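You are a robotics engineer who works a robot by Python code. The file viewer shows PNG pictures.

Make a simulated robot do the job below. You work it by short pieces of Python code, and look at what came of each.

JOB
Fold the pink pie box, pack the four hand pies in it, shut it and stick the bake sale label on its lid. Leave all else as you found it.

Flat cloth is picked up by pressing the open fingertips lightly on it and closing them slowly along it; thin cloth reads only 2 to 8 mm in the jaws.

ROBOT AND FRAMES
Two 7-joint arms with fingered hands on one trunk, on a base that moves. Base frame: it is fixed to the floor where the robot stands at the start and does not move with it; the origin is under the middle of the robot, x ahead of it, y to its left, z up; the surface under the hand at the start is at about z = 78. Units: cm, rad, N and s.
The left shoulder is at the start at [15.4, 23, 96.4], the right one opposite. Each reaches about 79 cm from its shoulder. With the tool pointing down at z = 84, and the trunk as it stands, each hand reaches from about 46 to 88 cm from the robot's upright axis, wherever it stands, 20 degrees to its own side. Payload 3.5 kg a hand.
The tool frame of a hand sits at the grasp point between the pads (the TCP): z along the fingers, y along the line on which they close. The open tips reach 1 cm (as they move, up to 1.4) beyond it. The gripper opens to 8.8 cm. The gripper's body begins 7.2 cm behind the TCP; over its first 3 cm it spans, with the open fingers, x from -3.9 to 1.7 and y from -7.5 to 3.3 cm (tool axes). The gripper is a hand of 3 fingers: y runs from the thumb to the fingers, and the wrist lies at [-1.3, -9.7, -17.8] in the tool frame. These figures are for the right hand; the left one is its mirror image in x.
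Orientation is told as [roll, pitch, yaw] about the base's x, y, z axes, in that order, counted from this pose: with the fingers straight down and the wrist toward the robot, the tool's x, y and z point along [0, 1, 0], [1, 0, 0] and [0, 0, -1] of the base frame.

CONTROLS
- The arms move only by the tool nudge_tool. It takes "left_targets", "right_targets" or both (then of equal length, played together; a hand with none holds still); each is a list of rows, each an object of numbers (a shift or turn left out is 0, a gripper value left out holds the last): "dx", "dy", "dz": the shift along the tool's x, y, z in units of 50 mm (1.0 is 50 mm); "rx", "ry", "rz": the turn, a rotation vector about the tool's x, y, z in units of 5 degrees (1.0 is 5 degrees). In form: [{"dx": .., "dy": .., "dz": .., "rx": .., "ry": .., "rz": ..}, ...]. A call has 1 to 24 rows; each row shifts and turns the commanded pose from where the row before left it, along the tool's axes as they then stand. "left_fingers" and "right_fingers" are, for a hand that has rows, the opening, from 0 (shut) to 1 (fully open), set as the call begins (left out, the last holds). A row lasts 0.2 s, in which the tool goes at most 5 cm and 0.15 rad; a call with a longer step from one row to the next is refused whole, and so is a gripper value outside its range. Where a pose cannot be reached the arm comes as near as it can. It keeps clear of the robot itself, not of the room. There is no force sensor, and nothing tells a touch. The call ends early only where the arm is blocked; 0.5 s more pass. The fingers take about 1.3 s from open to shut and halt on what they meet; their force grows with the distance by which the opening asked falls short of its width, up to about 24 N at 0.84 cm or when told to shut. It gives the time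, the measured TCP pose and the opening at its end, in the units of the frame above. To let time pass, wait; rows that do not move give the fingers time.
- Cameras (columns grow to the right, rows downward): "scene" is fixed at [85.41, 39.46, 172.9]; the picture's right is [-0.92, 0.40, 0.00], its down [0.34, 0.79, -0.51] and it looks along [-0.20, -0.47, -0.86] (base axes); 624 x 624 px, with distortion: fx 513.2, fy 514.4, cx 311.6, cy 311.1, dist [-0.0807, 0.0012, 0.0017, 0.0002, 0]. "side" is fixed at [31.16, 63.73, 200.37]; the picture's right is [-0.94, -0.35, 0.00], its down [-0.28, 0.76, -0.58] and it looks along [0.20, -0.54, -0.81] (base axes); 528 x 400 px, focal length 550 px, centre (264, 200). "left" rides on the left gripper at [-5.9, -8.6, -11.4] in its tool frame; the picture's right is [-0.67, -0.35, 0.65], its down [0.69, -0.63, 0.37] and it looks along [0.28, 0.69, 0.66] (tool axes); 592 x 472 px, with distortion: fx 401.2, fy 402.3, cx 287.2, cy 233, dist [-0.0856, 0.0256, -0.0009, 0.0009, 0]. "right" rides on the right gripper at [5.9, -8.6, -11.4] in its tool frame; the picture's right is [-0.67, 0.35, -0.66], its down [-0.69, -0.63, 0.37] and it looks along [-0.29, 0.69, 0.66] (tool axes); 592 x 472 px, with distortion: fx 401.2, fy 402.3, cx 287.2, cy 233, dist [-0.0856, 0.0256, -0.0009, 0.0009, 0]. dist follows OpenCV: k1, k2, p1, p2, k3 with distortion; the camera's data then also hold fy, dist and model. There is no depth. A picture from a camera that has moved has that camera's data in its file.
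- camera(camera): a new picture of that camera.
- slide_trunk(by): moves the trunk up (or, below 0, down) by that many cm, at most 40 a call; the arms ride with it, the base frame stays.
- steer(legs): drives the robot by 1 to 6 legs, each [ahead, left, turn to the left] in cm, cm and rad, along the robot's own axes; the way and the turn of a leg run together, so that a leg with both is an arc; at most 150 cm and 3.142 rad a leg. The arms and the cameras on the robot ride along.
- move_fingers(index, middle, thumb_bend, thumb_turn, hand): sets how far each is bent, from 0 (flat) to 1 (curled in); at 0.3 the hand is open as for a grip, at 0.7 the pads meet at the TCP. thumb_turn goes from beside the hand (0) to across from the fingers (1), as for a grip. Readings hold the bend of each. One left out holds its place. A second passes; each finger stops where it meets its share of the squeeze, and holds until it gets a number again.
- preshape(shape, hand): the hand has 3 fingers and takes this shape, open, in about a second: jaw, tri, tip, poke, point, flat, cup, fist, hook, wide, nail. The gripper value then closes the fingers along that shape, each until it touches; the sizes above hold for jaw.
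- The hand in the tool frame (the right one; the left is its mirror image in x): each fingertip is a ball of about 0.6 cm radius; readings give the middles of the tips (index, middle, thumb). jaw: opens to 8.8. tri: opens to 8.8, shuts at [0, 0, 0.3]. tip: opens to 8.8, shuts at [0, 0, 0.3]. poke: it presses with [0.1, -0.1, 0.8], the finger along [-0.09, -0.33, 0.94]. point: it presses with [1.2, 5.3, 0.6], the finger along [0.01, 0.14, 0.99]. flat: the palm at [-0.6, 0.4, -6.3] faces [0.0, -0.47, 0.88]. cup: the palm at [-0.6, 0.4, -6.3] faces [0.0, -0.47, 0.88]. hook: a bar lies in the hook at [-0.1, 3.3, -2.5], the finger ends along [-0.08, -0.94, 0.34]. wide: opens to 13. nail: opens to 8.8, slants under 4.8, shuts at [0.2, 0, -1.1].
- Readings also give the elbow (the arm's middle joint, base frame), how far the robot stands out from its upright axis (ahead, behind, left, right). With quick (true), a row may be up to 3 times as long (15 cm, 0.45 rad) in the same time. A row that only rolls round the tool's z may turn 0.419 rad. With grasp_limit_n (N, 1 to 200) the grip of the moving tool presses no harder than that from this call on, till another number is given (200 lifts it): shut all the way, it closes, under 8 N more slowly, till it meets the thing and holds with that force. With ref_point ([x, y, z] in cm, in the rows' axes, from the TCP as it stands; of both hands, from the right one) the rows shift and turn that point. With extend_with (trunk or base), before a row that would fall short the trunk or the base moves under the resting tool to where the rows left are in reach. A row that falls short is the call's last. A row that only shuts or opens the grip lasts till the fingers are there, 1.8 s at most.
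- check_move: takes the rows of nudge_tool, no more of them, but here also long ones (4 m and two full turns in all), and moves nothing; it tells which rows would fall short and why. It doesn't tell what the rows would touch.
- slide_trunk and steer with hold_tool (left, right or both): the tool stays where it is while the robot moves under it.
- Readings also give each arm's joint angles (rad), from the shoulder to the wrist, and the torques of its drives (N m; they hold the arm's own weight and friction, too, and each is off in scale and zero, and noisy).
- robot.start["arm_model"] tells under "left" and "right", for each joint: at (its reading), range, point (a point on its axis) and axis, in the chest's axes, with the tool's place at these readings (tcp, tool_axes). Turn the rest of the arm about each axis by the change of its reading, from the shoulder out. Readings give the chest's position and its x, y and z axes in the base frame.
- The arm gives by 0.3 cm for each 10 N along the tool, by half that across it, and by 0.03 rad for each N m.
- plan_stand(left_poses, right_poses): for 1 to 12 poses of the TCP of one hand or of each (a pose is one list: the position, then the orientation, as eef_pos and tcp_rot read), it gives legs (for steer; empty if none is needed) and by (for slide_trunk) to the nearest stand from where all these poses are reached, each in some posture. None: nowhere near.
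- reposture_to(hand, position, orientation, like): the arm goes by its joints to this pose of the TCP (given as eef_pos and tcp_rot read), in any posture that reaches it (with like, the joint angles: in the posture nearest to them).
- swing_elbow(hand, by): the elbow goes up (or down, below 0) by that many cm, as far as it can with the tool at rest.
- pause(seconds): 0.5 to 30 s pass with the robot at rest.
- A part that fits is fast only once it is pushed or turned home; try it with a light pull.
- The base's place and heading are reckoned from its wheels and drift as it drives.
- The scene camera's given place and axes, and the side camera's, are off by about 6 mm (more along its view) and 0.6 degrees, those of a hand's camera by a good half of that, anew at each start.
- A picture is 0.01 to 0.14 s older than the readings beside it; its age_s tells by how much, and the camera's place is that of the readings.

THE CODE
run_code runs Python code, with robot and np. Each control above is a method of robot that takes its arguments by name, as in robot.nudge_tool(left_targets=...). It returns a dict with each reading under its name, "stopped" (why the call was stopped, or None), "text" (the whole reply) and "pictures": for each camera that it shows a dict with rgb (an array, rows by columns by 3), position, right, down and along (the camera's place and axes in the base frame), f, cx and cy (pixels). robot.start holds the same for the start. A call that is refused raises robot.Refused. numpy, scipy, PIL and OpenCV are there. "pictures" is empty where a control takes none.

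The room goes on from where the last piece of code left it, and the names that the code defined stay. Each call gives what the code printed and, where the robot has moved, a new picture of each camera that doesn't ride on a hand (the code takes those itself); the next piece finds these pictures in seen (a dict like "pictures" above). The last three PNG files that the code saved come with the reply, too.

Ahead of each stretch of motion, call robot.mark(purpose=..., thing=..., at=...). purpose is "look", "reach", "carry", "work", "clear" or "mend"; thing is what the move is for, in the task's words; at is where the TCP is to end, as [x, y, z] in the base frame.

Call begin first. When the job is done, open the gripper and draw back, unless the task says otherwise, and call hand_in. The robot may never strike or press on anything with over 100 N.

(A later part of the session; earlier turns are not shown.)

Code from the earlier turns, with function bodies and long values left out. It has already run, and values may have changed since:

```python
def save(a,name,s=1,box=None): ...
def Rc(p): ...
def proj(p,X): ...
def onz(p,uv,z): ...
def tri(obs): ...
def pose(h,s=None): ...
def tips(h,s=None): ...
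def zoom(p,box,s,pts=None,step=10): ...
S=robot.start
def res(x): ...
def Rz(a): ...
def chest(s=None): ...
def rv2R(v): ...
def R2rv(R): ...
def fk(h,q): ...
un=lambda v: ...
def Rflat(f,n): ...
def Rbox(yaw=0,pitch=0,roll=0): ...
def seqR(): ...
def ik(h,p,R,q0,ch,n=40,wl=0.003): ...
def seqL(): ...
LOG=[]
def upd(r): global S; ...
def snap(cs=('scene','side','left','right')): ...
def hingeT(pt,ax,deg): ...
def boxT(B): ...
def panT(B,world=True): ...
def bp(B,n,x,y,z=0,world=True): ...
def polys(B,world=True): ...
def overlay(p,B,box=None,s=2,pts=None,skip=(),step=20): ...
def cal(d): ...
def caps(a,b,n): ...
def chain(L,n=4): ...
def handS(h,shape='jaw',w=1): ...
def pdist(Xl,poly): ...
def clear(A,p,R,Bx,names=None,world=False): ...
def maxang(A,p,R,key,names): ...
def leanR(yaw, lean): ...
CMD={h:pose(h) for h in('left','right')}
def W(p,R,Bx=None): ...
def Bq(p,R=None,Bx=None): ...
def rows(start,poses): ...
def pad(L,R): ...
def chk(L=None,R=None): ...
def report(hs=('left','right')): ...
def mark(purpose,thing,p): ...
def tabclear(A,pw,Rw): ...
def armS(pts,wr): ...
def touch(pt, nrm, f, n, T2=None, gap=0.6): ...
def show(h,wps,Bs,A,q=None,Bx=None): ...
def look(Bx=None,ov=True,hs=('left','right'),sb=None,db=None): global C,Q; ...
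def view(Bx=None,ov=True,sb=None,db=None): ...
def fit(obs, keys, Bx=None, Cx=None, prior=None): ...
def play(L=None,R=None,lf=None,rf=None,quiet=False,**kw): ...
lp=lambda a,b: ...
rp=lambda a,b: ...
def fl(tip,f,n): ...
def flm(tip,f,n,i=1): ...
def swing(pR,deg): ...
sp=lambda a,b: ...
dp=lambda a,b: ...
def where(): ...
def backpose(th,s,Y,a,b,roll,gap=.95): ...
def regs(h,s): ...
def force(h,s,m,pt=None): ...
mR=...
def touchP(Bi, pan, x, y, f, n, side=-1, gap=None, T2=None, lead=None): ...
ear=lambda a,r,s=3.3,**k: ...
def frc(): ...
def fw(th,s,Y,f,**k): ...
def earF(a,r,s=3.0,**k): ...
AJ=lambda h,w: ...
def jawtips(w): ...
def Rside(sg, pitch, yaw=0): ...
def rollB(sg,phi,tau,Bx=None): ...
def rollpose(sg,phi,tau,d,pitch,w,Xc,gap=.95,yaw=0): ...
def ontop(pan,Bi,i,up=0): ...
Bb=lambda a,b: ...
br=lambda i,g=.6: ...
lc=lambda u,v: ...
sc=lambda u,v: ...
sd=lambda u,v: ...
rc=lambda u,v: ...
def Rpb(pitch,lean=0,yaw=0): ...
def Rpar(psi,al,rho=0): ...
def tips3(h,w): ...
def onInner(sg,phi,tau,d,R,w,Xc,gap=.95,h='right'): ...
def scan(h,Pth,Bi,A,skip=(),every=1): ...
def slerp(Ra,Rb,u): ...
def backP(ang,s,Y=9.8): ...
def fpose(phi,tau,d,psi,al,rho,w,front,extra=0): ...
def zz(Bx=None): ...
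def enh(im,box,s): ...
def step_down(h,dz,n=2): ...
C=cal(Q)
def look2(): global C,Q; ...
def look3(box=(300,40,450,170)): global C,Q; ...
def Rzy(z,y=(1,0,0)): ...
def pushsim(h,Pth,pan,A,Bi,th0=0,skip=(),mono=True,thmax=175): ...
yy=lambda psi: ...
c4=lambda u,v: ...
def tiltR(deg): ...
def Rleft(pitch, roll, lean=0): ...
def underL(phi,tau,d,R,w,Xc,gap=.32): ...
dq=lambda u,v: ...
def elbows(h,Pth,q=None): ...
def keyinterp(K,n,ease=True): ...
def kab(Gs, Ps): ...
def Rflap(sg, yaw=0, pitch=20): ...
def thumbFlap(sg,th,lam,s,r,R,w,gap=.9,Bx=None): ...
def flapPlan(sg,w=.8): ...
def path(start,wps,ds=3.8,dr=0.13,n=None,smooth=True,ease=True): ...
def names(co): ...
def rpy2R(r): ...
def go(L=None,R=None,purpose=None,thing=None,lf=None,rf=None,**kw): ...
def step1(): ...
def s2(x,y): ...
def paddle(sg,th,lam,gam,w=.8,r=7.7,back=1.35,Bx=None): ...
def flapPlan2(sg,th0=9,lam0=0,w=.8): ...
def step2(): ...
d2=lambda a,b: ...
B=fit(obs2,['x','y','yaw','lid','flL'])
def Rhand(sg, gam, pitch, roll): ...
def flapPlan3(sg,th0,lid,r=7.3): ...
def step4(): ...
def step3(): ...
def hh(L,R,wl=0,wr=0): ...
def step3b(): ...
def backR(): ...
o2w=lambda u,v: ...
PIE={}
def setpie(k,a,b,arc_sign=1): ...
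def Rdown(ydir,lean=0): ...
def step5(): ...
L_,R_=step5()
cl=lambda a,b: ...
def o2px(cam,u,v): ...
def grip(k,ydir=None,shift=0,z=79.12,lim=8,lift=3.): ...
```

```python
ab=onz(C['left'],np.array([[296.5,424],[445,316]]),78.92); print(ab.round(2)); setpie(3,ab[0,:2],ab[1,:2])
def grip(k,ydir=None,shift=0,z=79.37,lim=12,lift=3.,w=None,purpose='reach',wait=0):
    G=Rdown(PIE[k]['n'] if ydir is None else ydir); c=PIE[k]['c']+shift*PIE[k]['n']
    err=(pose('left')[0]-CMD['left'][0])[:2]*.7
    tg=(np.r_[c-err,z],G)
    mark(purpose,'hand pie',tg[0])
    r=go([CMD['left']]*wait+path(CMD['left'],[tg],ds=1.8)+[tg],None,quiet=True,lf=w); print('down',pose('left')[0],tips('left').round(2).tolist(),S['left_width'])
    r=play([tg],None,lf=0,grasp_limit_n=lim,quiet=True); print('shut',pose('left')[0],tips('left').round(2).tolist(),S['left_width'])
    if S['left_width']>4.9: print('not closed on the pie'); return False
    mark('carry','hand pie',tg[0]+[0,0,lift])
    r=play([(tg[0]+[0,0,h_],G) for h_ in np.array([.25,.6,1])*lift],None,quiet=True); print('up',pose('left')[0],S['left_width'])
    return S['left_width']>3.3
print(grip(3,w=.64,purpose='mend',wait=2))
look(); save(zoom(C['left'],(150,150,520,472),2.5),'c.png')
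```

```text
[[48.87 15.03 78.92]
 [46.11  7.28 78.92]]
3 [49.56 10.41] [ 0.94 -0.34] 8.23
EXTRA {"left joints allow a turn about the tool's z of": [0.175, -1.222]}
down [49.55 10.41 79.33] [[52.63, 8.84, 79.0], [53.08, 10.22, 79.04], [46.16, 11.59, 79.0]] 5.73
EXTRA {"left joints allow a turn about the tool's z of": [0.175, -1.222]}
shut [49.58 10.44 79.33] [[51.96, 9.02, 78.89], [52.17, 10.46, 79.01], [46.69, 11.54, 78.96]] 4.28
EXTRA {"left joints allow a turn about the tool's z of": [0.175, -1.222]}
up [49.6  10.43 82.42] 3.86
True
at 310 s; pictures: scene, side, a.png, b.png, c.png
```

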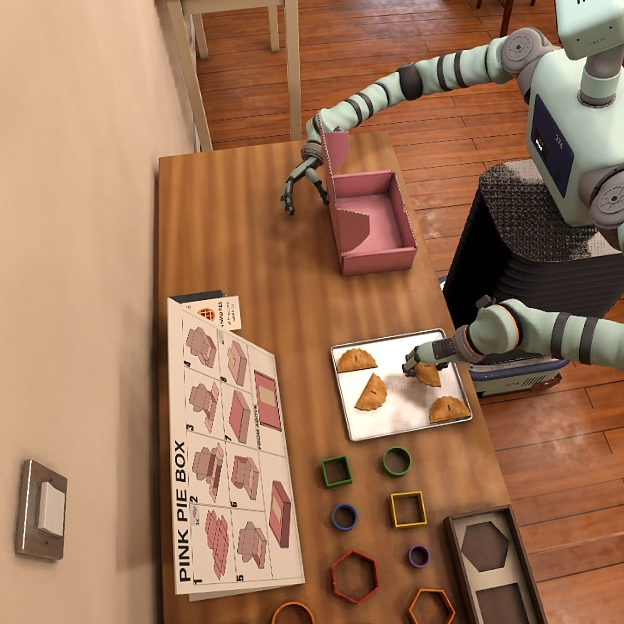

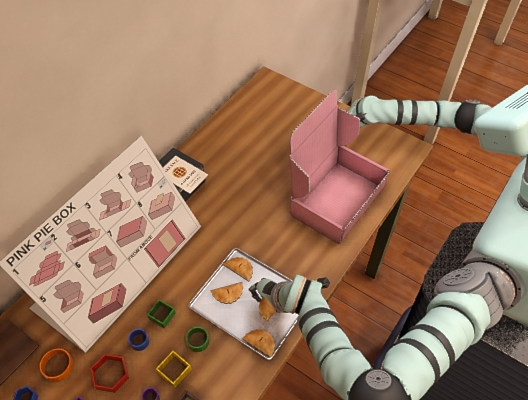

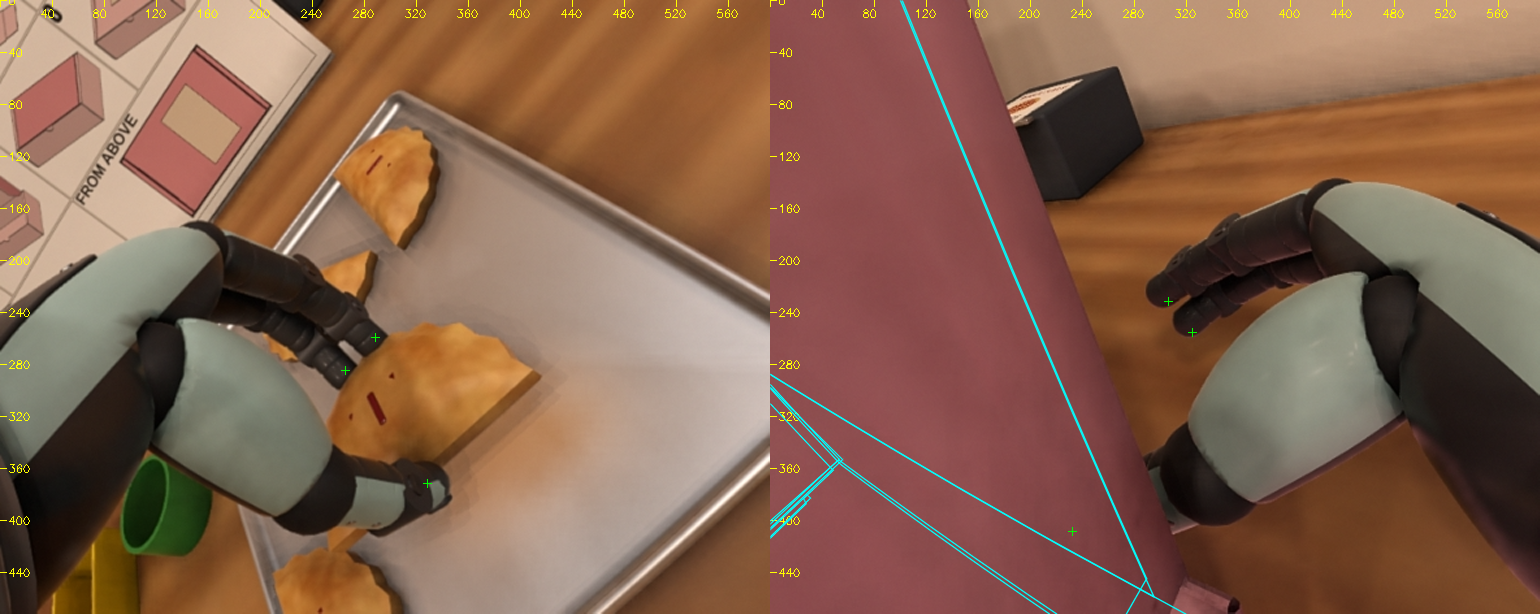

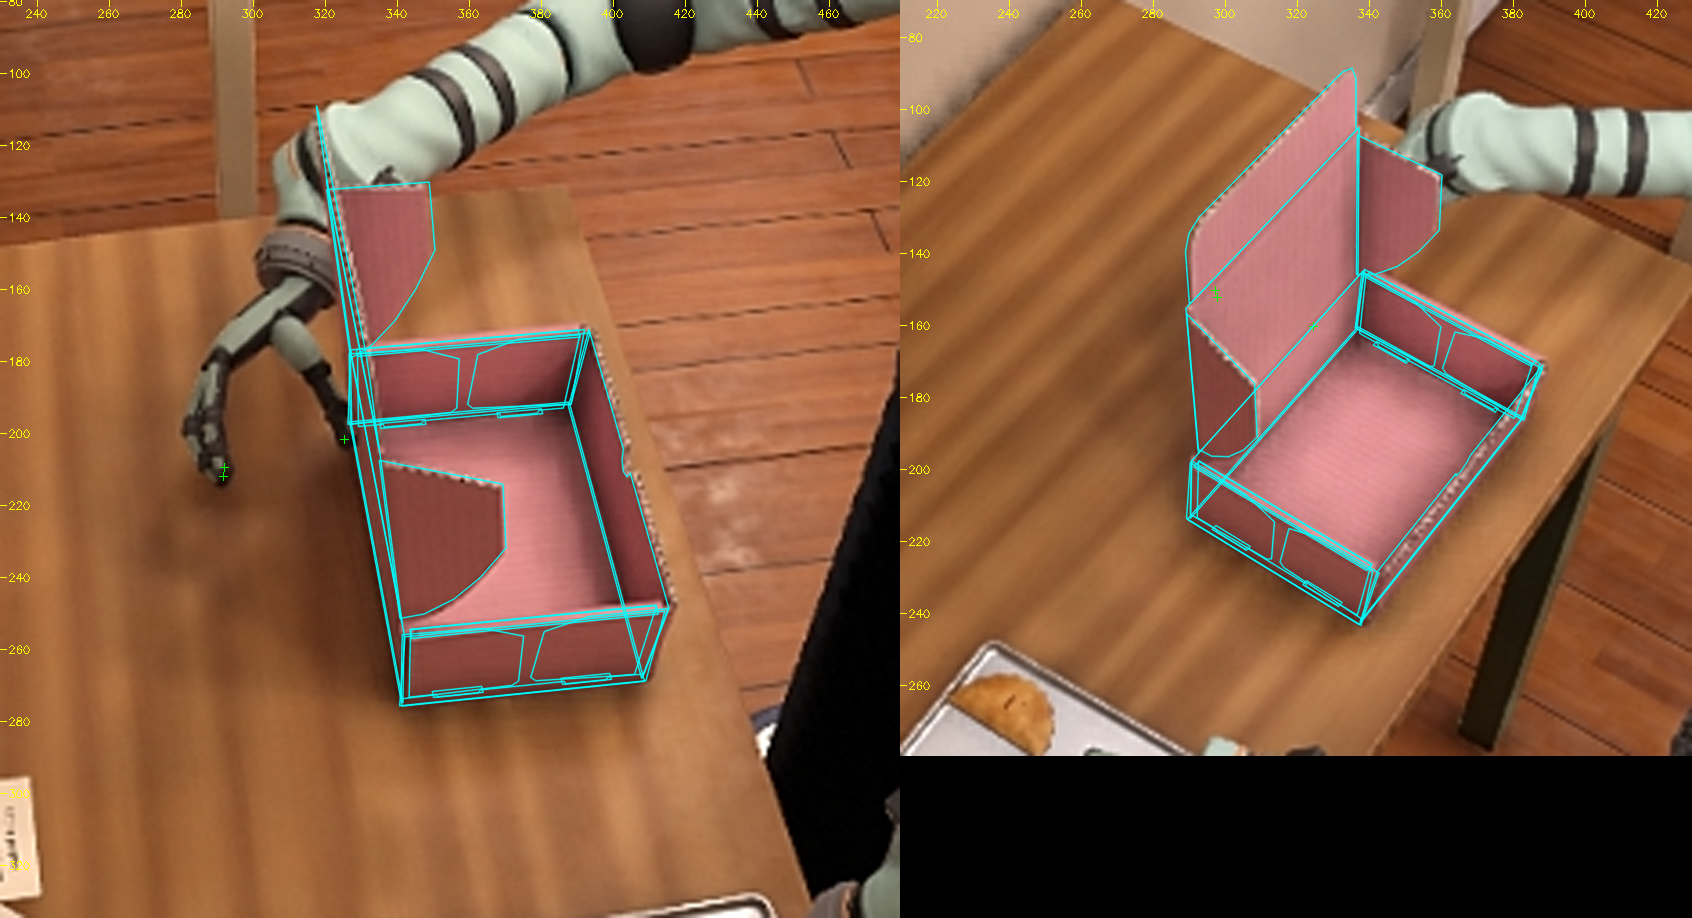

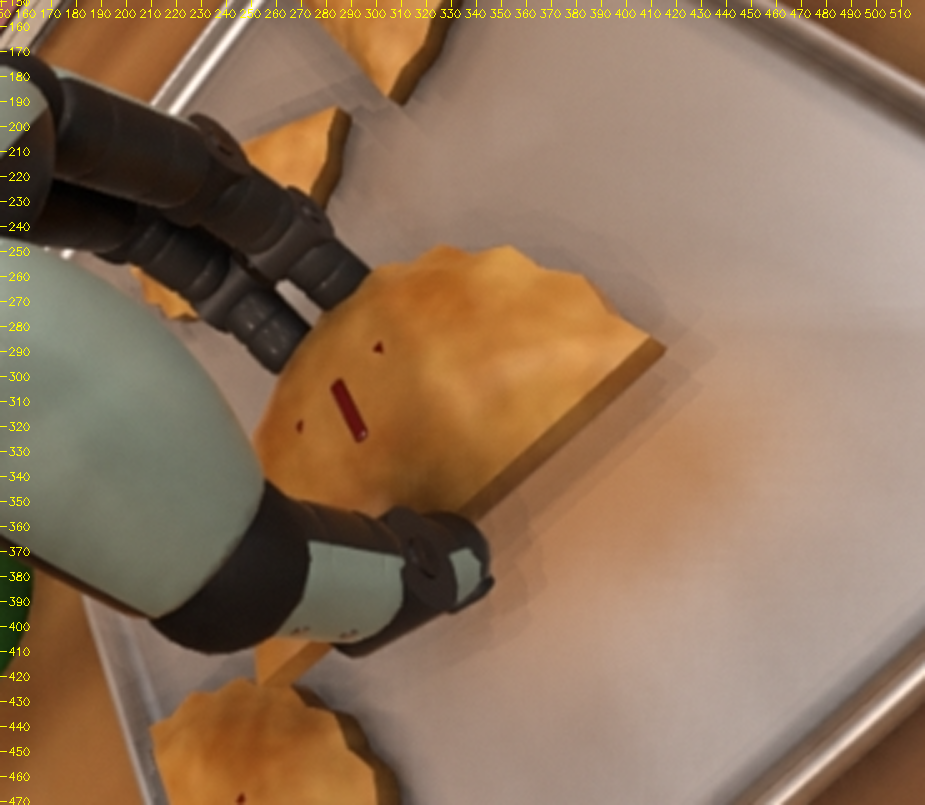

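```python
Rput=Rdown(np.array([1.,0]))
def carry(X,Y,z=1.02,dyaw=0):
    p,R=Bq(*CMD['left']); Rp=Rz(np.radians(dyaw))@Rput
    wl=[(np.array([p[0]*.5-2.3,p[1]*.55+12*.45,9.3]),slerp(R,Rp,.6)),(np.array([-4.3,12,10.8]),Rp)]
    if X>0: wl+=[(np.array([-2.5,max(Y,1.5)+.5,9.6]),Rp),(np.array([X-1.,Y,4.3]),Rp)]
    else: wl+=[(np.array([X+.3,max(Y,1.5)+.5,9.8]),Rp),(np.array([X+.3,Y,5]),Rp)]
    wl+=[(np.array([X,Y-.2,z+.9]),Rp)]
    L=path(CMD['left'],[W(*x) for x in wl],ds=3.6)+[W(np.array([X,Y-.2,z+.25]),Rp),W(np.array([X,Y-.2,z]),Rp)]
    A=np.r_[AJ('left',.5),[[-4,-2,.6,.3],[4,-2,.6,.3],[-4,2,.6,.3],[4,2,.6,.3]]] if False else AJ('left',.5)
    cl_=[min((v[0],k) for k,v in clear(A,*Bq(*x),B).items() if k!='base') for x in L]; print('min clear',min(cl_),'n',len(L))
    return L
L_=carry(2.25,-4.6)
r=go(L_,None,'carry','hand pie into the pie box'); look()
```

```text
min clear (0.43, 'back') n 17
EXTRA {"left joints allow a turn about the tool's z of": [2.793, -0.698]}
left tcp(box) [ 2.29 -4.67  1.04] err [0.04 0.13 0.02] rot [ 0.   0.1 -0.4] w 3.84 bend [0.53, 0.54, 0.53, 1.0] 
   tips [[4.79, -5.33, 0.8], [4.74, -3.7, 0.74], [-0.49, -4.68, 0.87]] 
   q [1.63, 0.482, -1.396, 1.737, 1.295, -1.766, 2.189] tau [20.02, 2.71, 8.32, 0.59, -0.05, -0.18, 0.07] elbow [-11.  25.  23.]
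right tcp(box) [12.87 -5.89  4.52] err [ 0.03 -0.07  0.24] rot [-0.  -0.1  0. ] w 7.1 bend [0.38, 0.38, 0.38, 0.98] 
   tips [[16.83, -4.59, 4.86], [16.87, -5.07, 3.53], [8.85, -6.51, 4.36]] 
   q [1.0, 0.771, -0.7, 1.393, 2.039, -0.658, 0.541] tau [13.12, 5.64, 5.5, 3.09, 0.22, 0.33, -0.05] elbow [-18. -40.  12.]
at 314 s; pictures: scene, side, a.png, b.png
```

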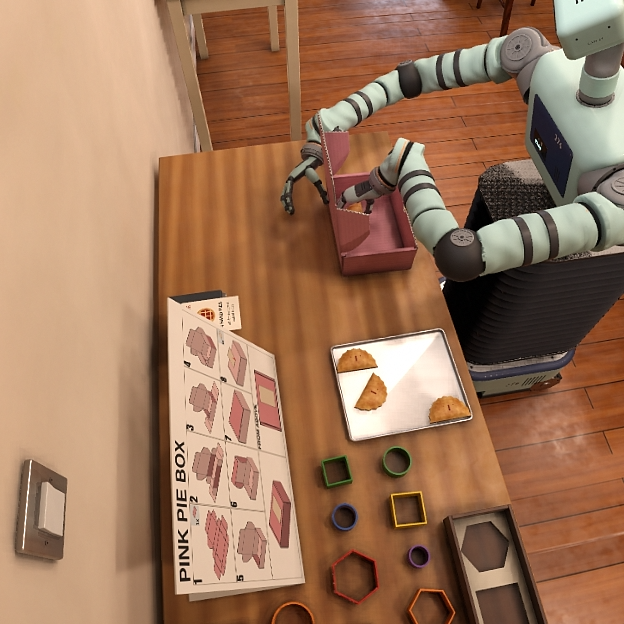

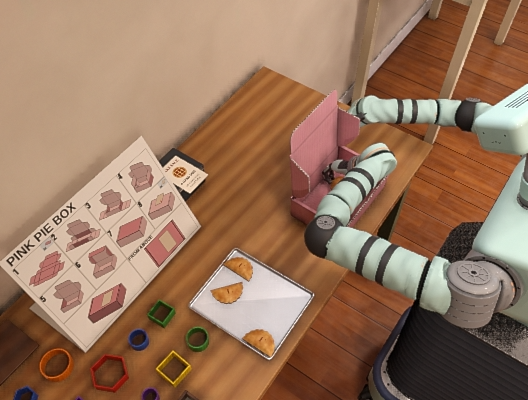

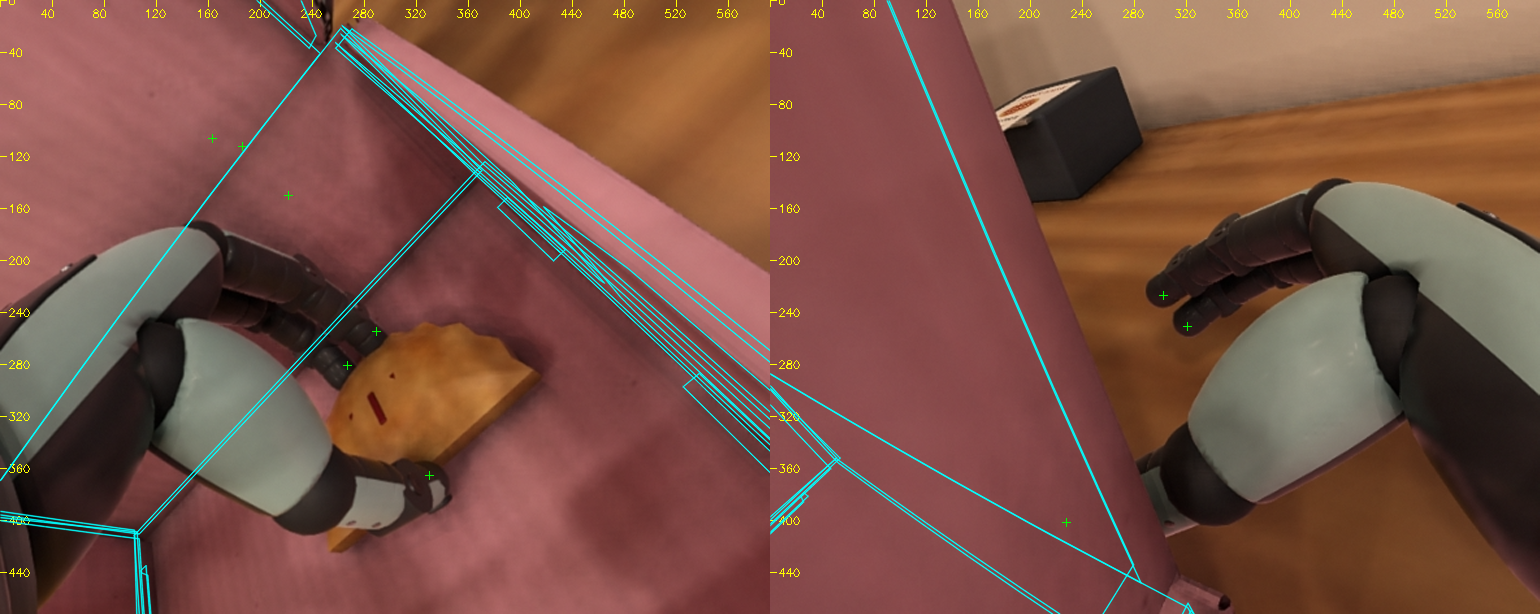

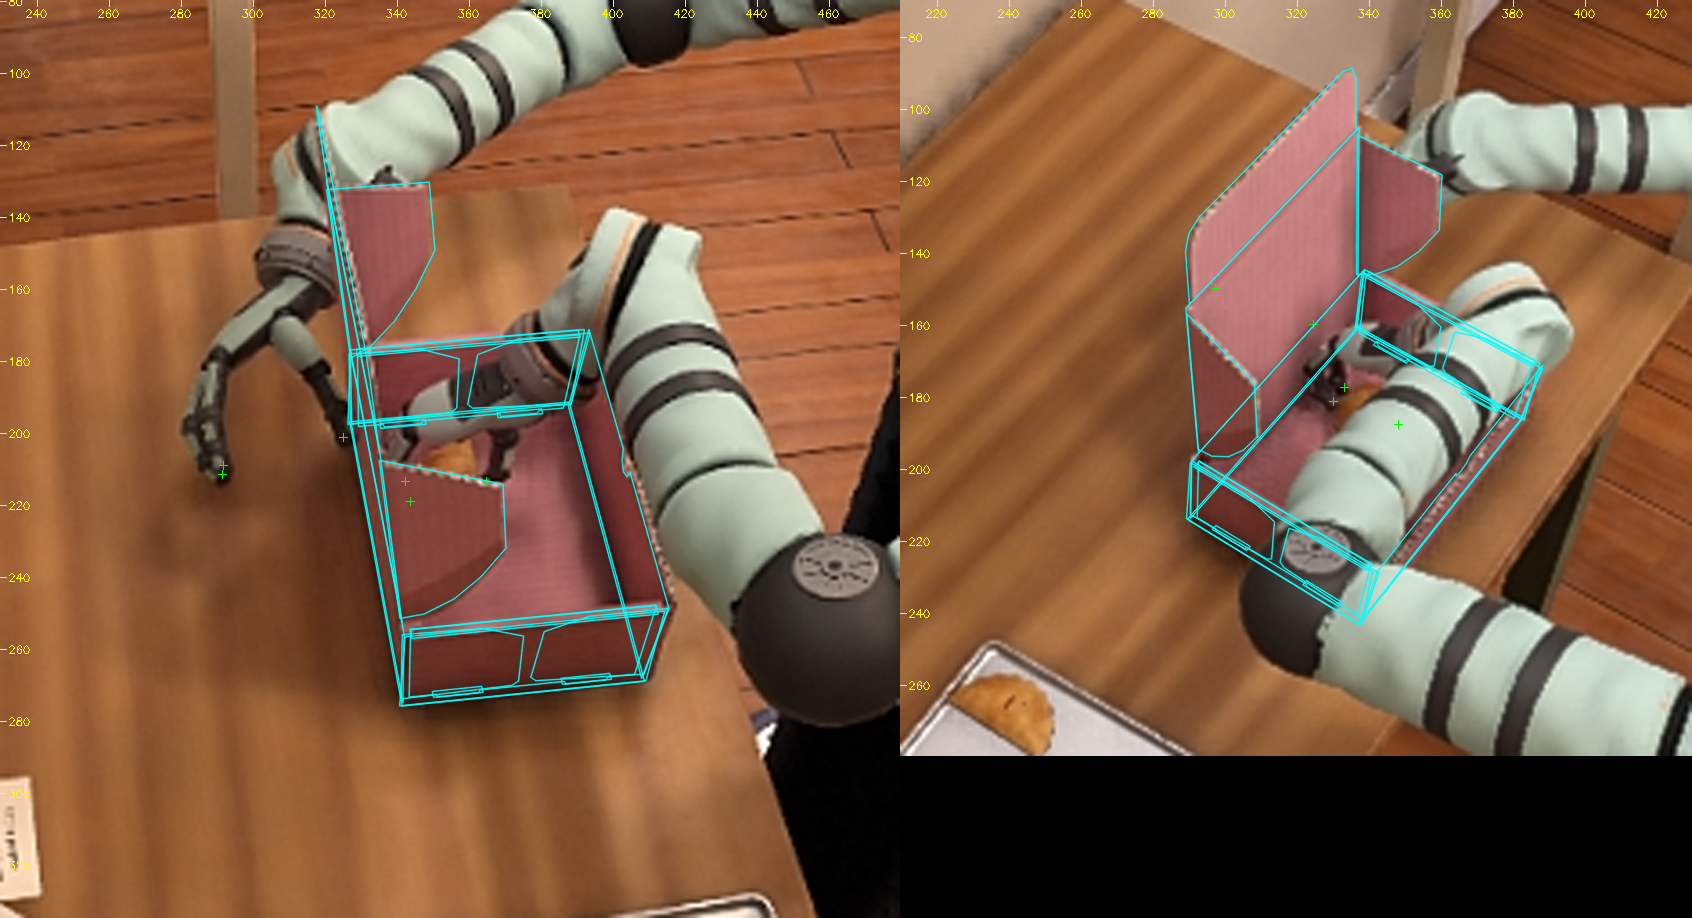

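```python
def fetch(k,ydir,shift=0,h=82.3,w=.63):
    p,R=Bq(*CMD['left']); G=Rdown(ydir); Rg=Bq(np.zeros(3),G)[1]; c=PIE[k]['c']+shift*PIE[k]['n']; cb=Bq(np.r_[c,80])
    wl=[W(p+[-.1 if p[0]>0 else .1,0,2],R),W(np.array([min(p[0]-1.5,0) if p[0]>0 else p[0]+.3,p[1]+.6,7.5]),R),W(np.array([-3.6,max(p[1]+3.5,4),10.2]),slerp(R,Rg,.1)),W(np.array([-4.,14,10.5]),slerp(R,Rg,.4)),
        W(np.array([cb[0]*.6-1.6,cb[1]*.7+4.2,8.6]),slerp(R,Rg,.85)),(np.r_[c,h],G)]
    L=[CMD['left']]+path(CMD['left'],wl,ds=3.9)
    A=AJ('left',w); cl_=[min((v[0],k) for k,v in clear(A,*Bq(*x),B).items() if k!='base') for x in L]; print('min clear',min(cl_),sorted(cl_)[4],'n',len(L),'elbow',min(elbows('left',L)))
    return L
L_=fetch(2,-PIE[2]['n'])
r=go(L_,None,'reach','hand pie',lf=.63); look()
save(zoom(C['left'],(0,0,592,472),2,np.array([np.r_[PIE[k][e],78.92] for k in (1,2,4) for e in 'ab']),40),'c.png')
```

```text
min clear (0.16, 'back') (2.47, 'front') n 17 elbow (101.2, 99.6)
EXTRA {"left joints allow a turn about the tool's z of": [1.571, -2.269]}
left tcp(box) [ 5.77 40.33  3.89] err [0.18 0.13 0.04] rot [-0.3  0.1  0.1] w 5.63 bend [0.45, 0.45, 0.45, 0.99] 
   tips [[8.09, 37.88, 3.55], [9.02, 39.03, 3.53], [3.01, 42.43, 3.59]] 
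   q [1.028, 1.515, -0.911, 1.517, 2.196, -0.941, -0.319] tau [13.99, 11.57, 8.43, -0.16, 0.27, 0.24, 0.07] elbow [-30.  51.  27.]
right tcp(box) [12.8  -5.84  4.48] err [-0.04 -0.02  0.2 ] rot [-0.1 -0.1  0. ] w 7.04 bend [0.38, 0.38, 0.38, 0.98] 
   tips [[16.76, -4.54, 4.82], [16.8, -5.02, 3.49], [8.65, -6.53, 4.43]] 
   q [0.998, 0.768, -0.698, 1.388, 2.042, -0.66, 0.536] tau [12.73, 5.39, 5.58, 2.81, 0.3, 0.23, -0.08] elbow [-18. -39.  12.]
at 319 s; pictures: scene, side, a.png, b.png, c.png
```

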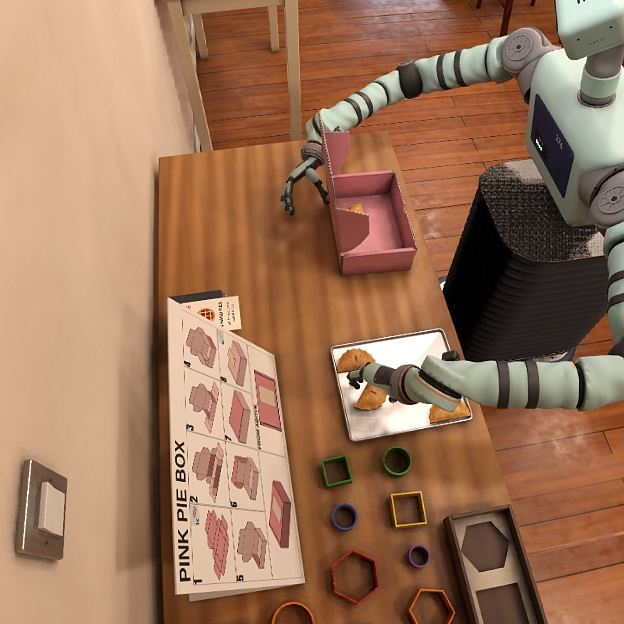

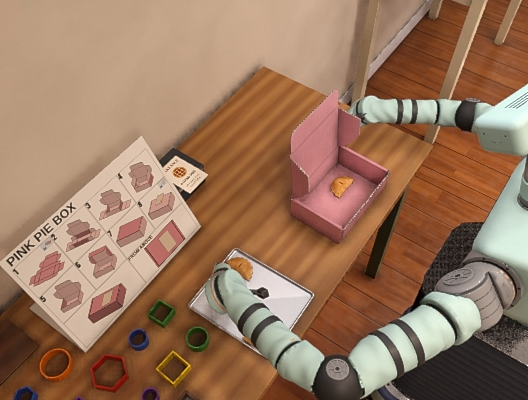

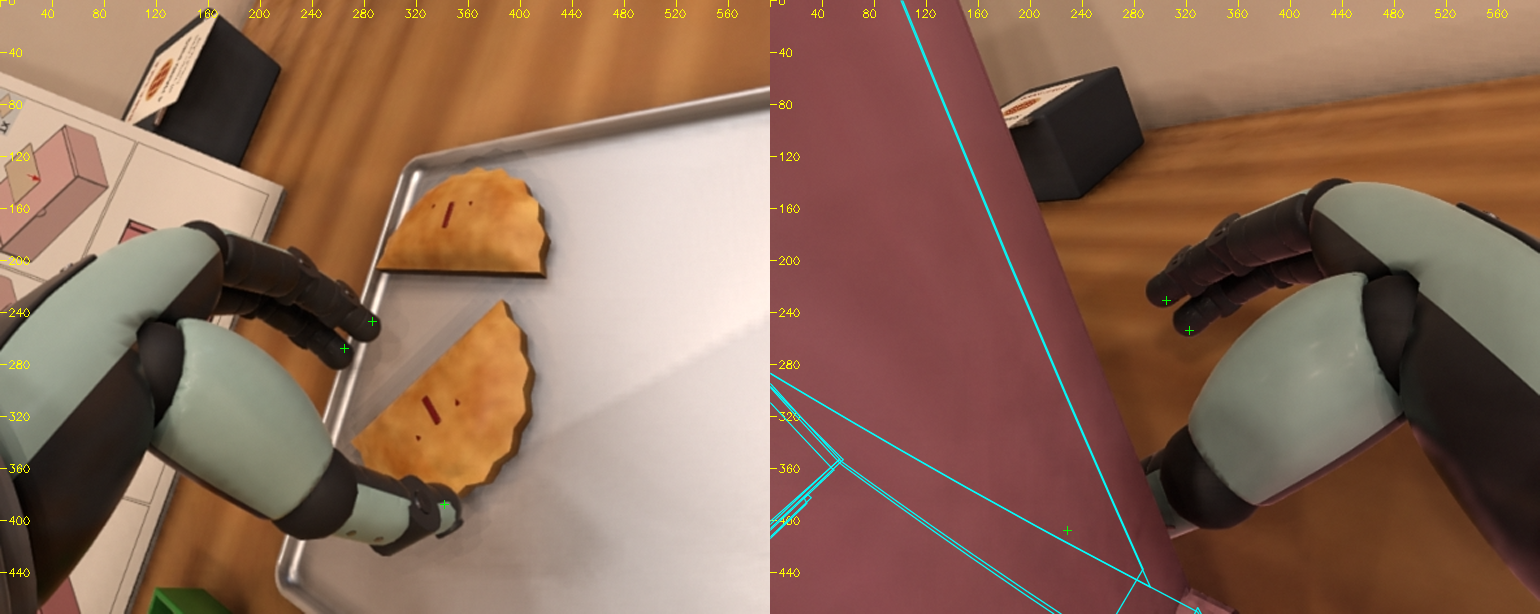

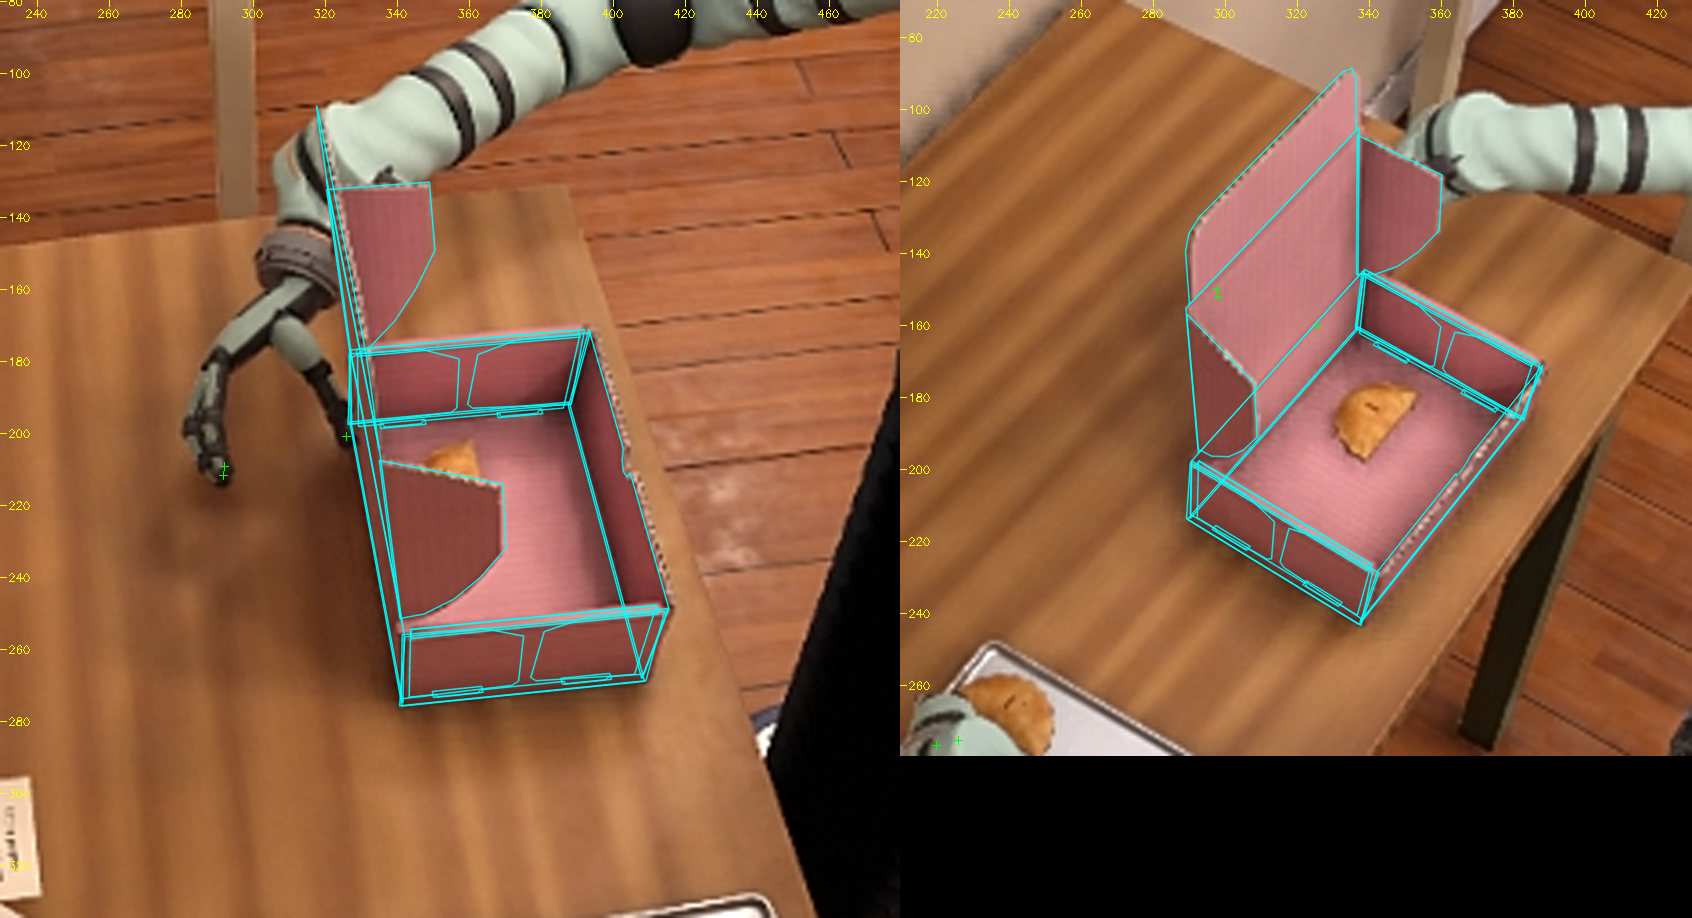

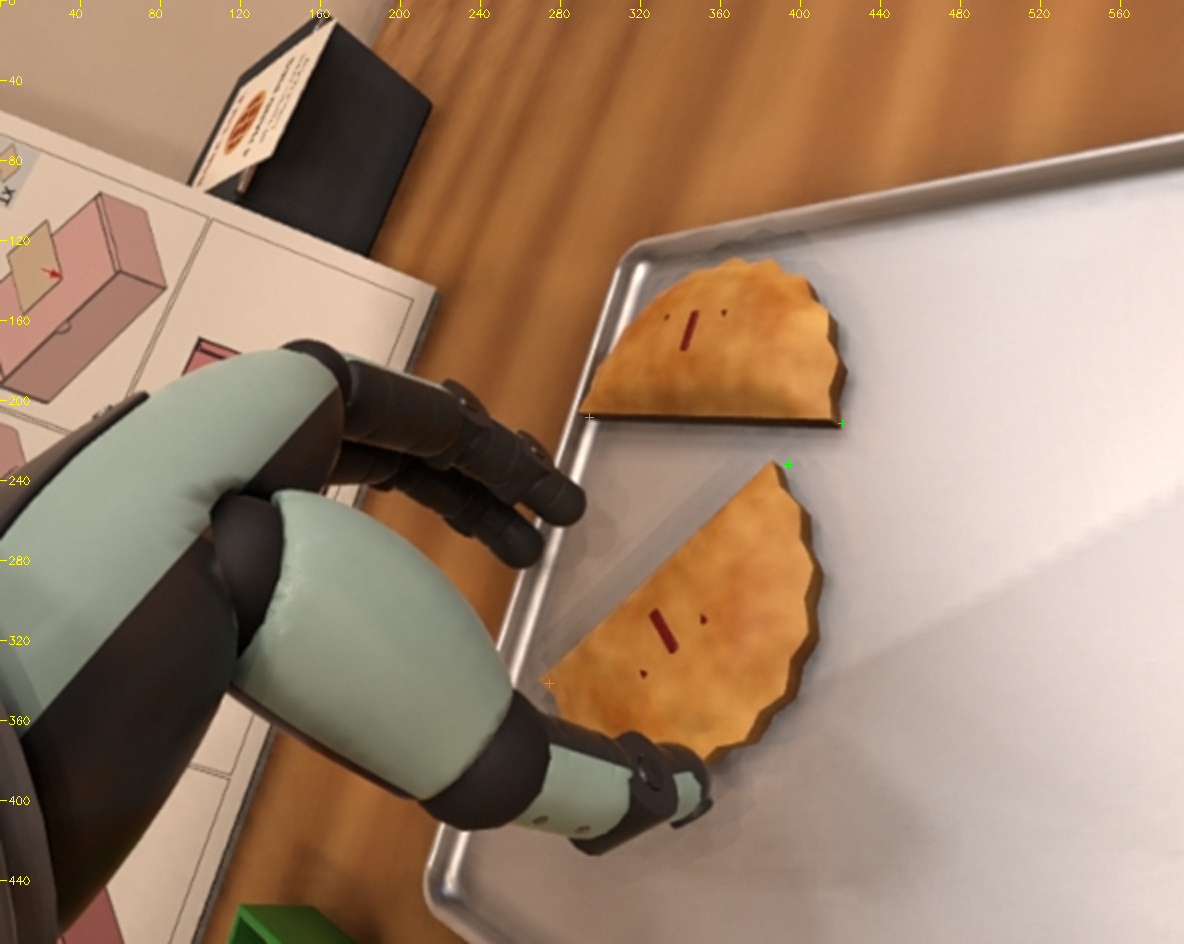

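```python
ab=onz(C['left'],np.array([cl(773,462),cl(540,681),cl(579,412),cl(841,422)]),78.92); print(ab.round(2))
setpie(2,ab[0,:2]*.7+PIE[2]['a']*.3,ab[1,:2]*.7+PIE[2]['b']*.3); setpie(1,ab[2,:2]*.7+PIE[1]['a']*.3,ab[3,:2]*.7+PIE[1]['b']*.3)
if grip(2,-PIE[2]['n'],shift=-.05,z=79.32,lift=2.):
    r=go(carry(2.25,4.6),None,'carry','hand pie into the pie box')
look()
```

```text
[[58.63  6.08 78.92]
 [65.21 11.1  78.92]
 [65.12  3.19 78.92]
 [56.94  5.43 78.92]]
2 [60.48 10.37] [-0.6  0.8] 8.28
1 [60.4   2.23] [-0.26 -0.97] 8.35
EXTRA {"left joints allow a turn about the tool's z of": [1.396, -2.269]}
down [60.59 10.49 79.51] [[62.11, 7.48, 79.17], [63.33, 8.32, 79.15], [58.54, 13.29, 79.21]] 5.63
EXTRA {"left joints allow a turn about the tool's z of": [1.396, -2.269]}
shut [60.58 10.47 79.52] [[61.68, 8.04, 79.23], [62.86, 8.88, 79.19], [58.81, 12.73, 79.31]] 4.17
EXTRA {"left joints allow a turn about the tool's z of": [1.571, -2.269]}
up [60.6  10.47 81.29] 2.56
at 323 s; pictures: scene, side, a.png, b.png
```

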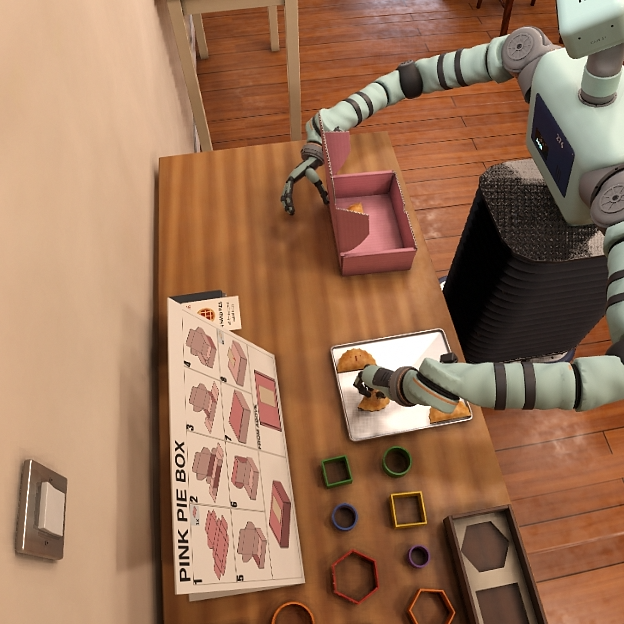

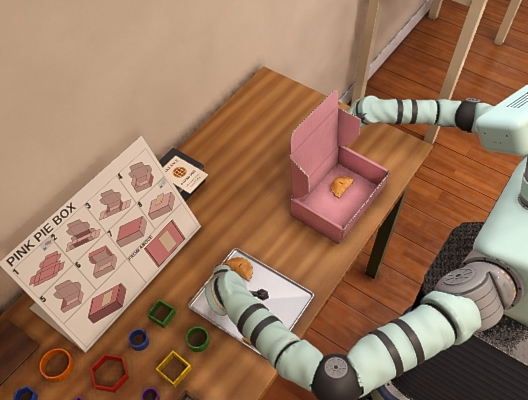

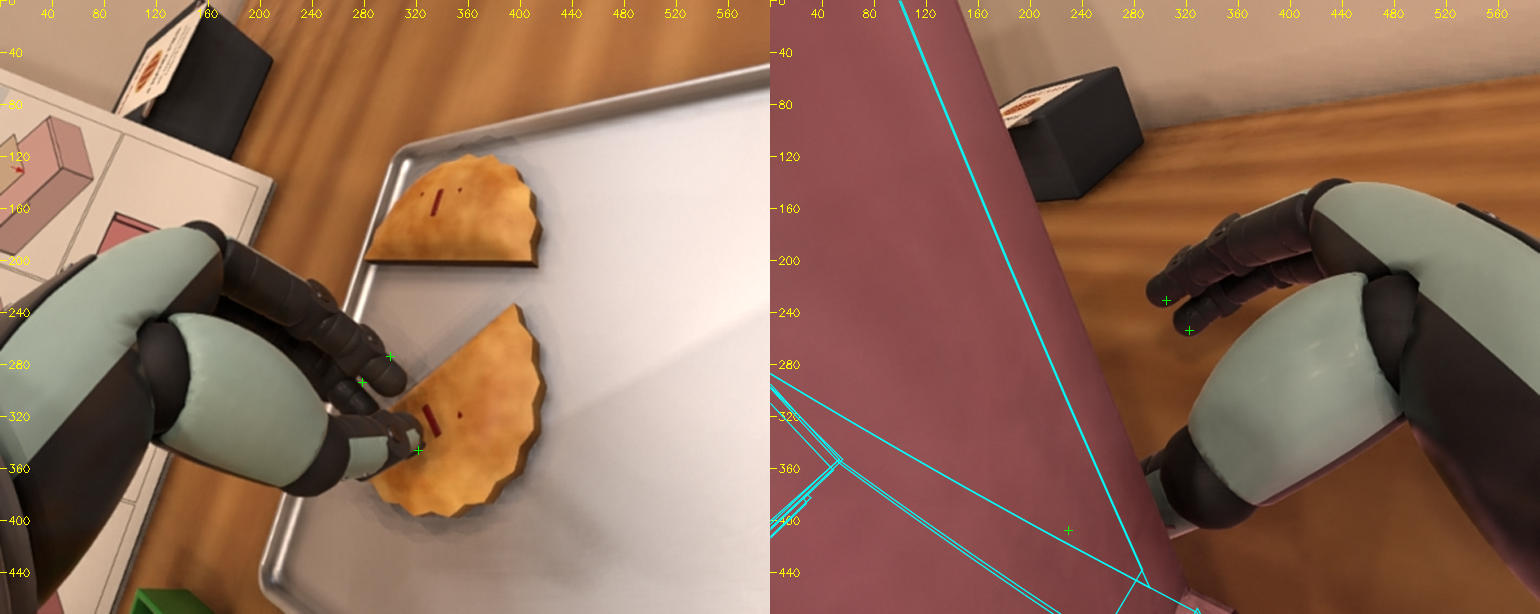

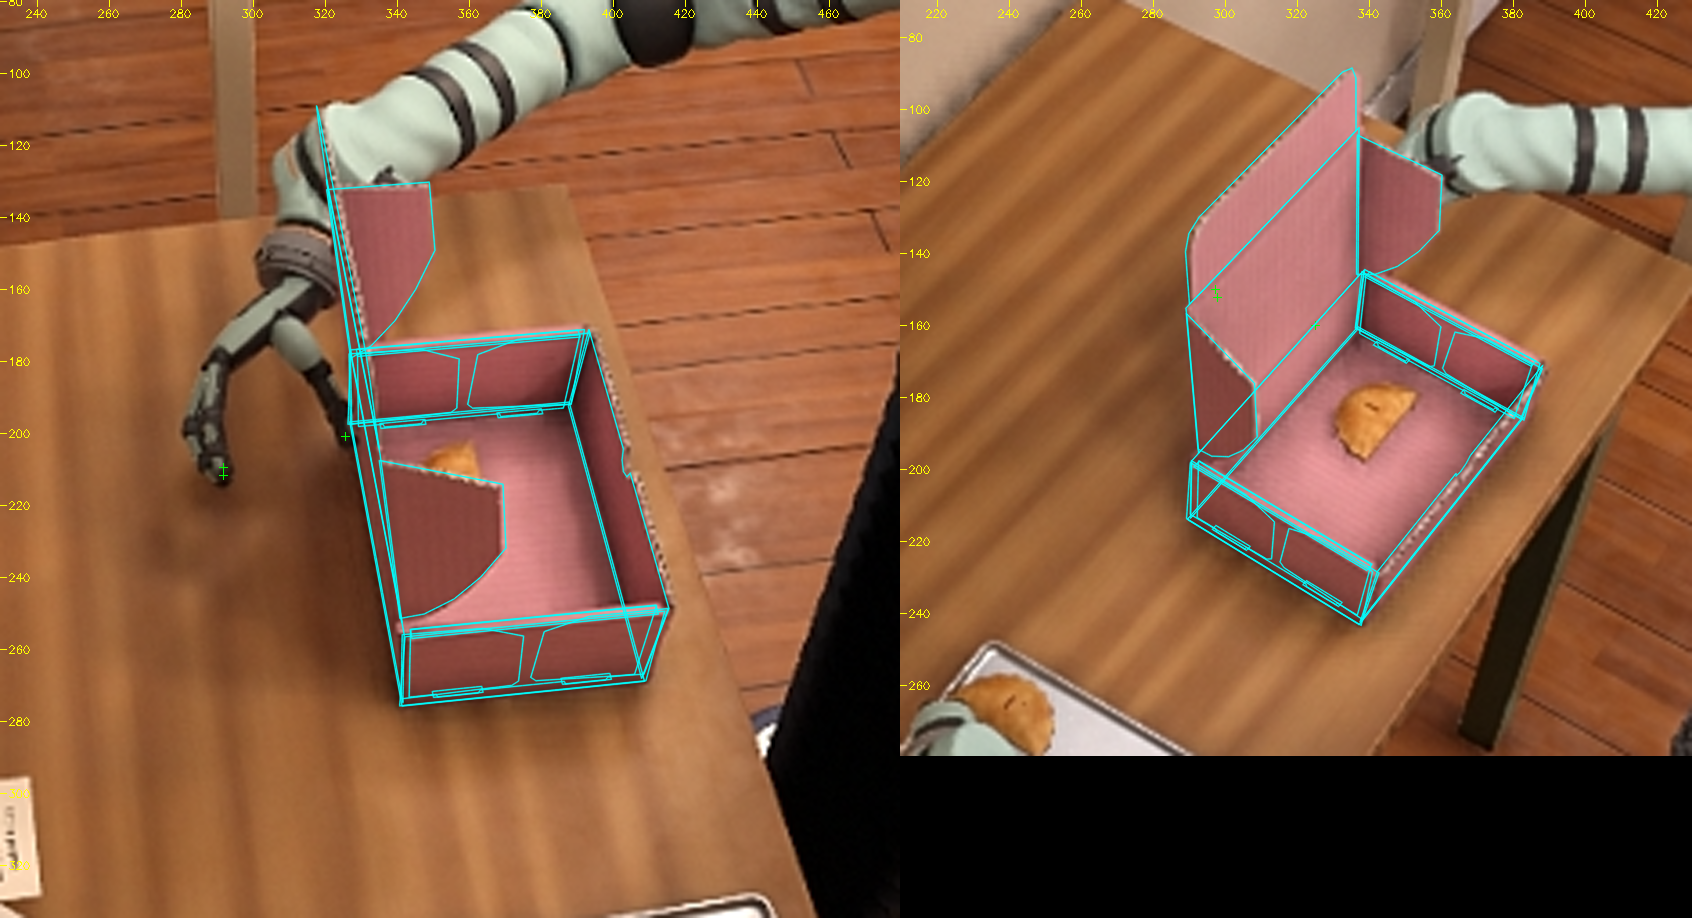

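```python
for r in LOG[-16:]:
    p,R=pose('left',r); t=p+np.array(r['left_fingertips'])@R.T
    print(r['time'],p.round(2),t[:,2].round(2),r['left_width'],force('left',r,mR,t.mean(0)).round(1))
save(zoom(C['left'],(240,180,480,440),3.5),'c.png')
```

```text
290.1 [ 43.33 -24.92  79.35] [78.97 79.49 79.33] 0.01 [  0.4   0.4 -16.7]
291.9 [ 43.31 -24.95  79.33] [79.04 79.47 79.31] 0.01 [ -0.8   0.3 -20.3]
293.8 [ 43.31 -24.93  79.34] [79.05 79.48 79.32] 0.01 [ -0.1  -0.8 -21.5]
296.6 [ 43.31 -24.94  79.34] [79.05 79.48 79.32] 0.01 [  0.2  -0.8 -20.8]
301.0 [49.91 10.65 83.59] [83.25 83.31 83.44] 6.49 [-5.3  2.6  8.6]
302.0 [49.56 10.38 79.34] [79.02 79.08 79.16] 6.45 [-2.3  0.8  0.6]
302.7 [49.69 10.3  79.4 ] [79.14 79.09 79.19] 5.23 [-3.   1.8  0.3]
303.8 [49.65 10.34 82.3 ] [81.89 81.97 82.09] 3.98 [-4.8  2.3  7.7]
308.2 [49.55 10.41 79.33] [79.   79.04 79.  ] 5.73 [-2.4  1.9  3.6]
309.3 [49.58 10.44 79.33] [78.89 79.01 78.96] 4.28 [-3.6  2.   5.4]
310.4 [49.6  10.43 82.42] [82.17 82.11 82.26] 3.86 [-6.3  3.2 10.8]
314.2 [ 44.26 -31.61  79.49] [79.25 79.19 79.32] 3.84 [-3.1  2.1  6.5]
318.9 [60.45 10.52 82.34] [82.   81.98 82.04] 5.63 [-2.9  2.5  7.2]
319.9 [60.59 10.49 79.51] [79.17 79.15 79.21] 5.63 [-3.   2.9  7.6]
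321.0 [60.58 10.47 79.52] [79.23 79.19 79.31] 4.17 [-2.1  2.5  6.4]
322.1 [60.6  10.47 81.29] [81.07 80.91 81.07] 2.56 [-2.5  2.2  7.1]
at 323 s; pictures: c.png
```

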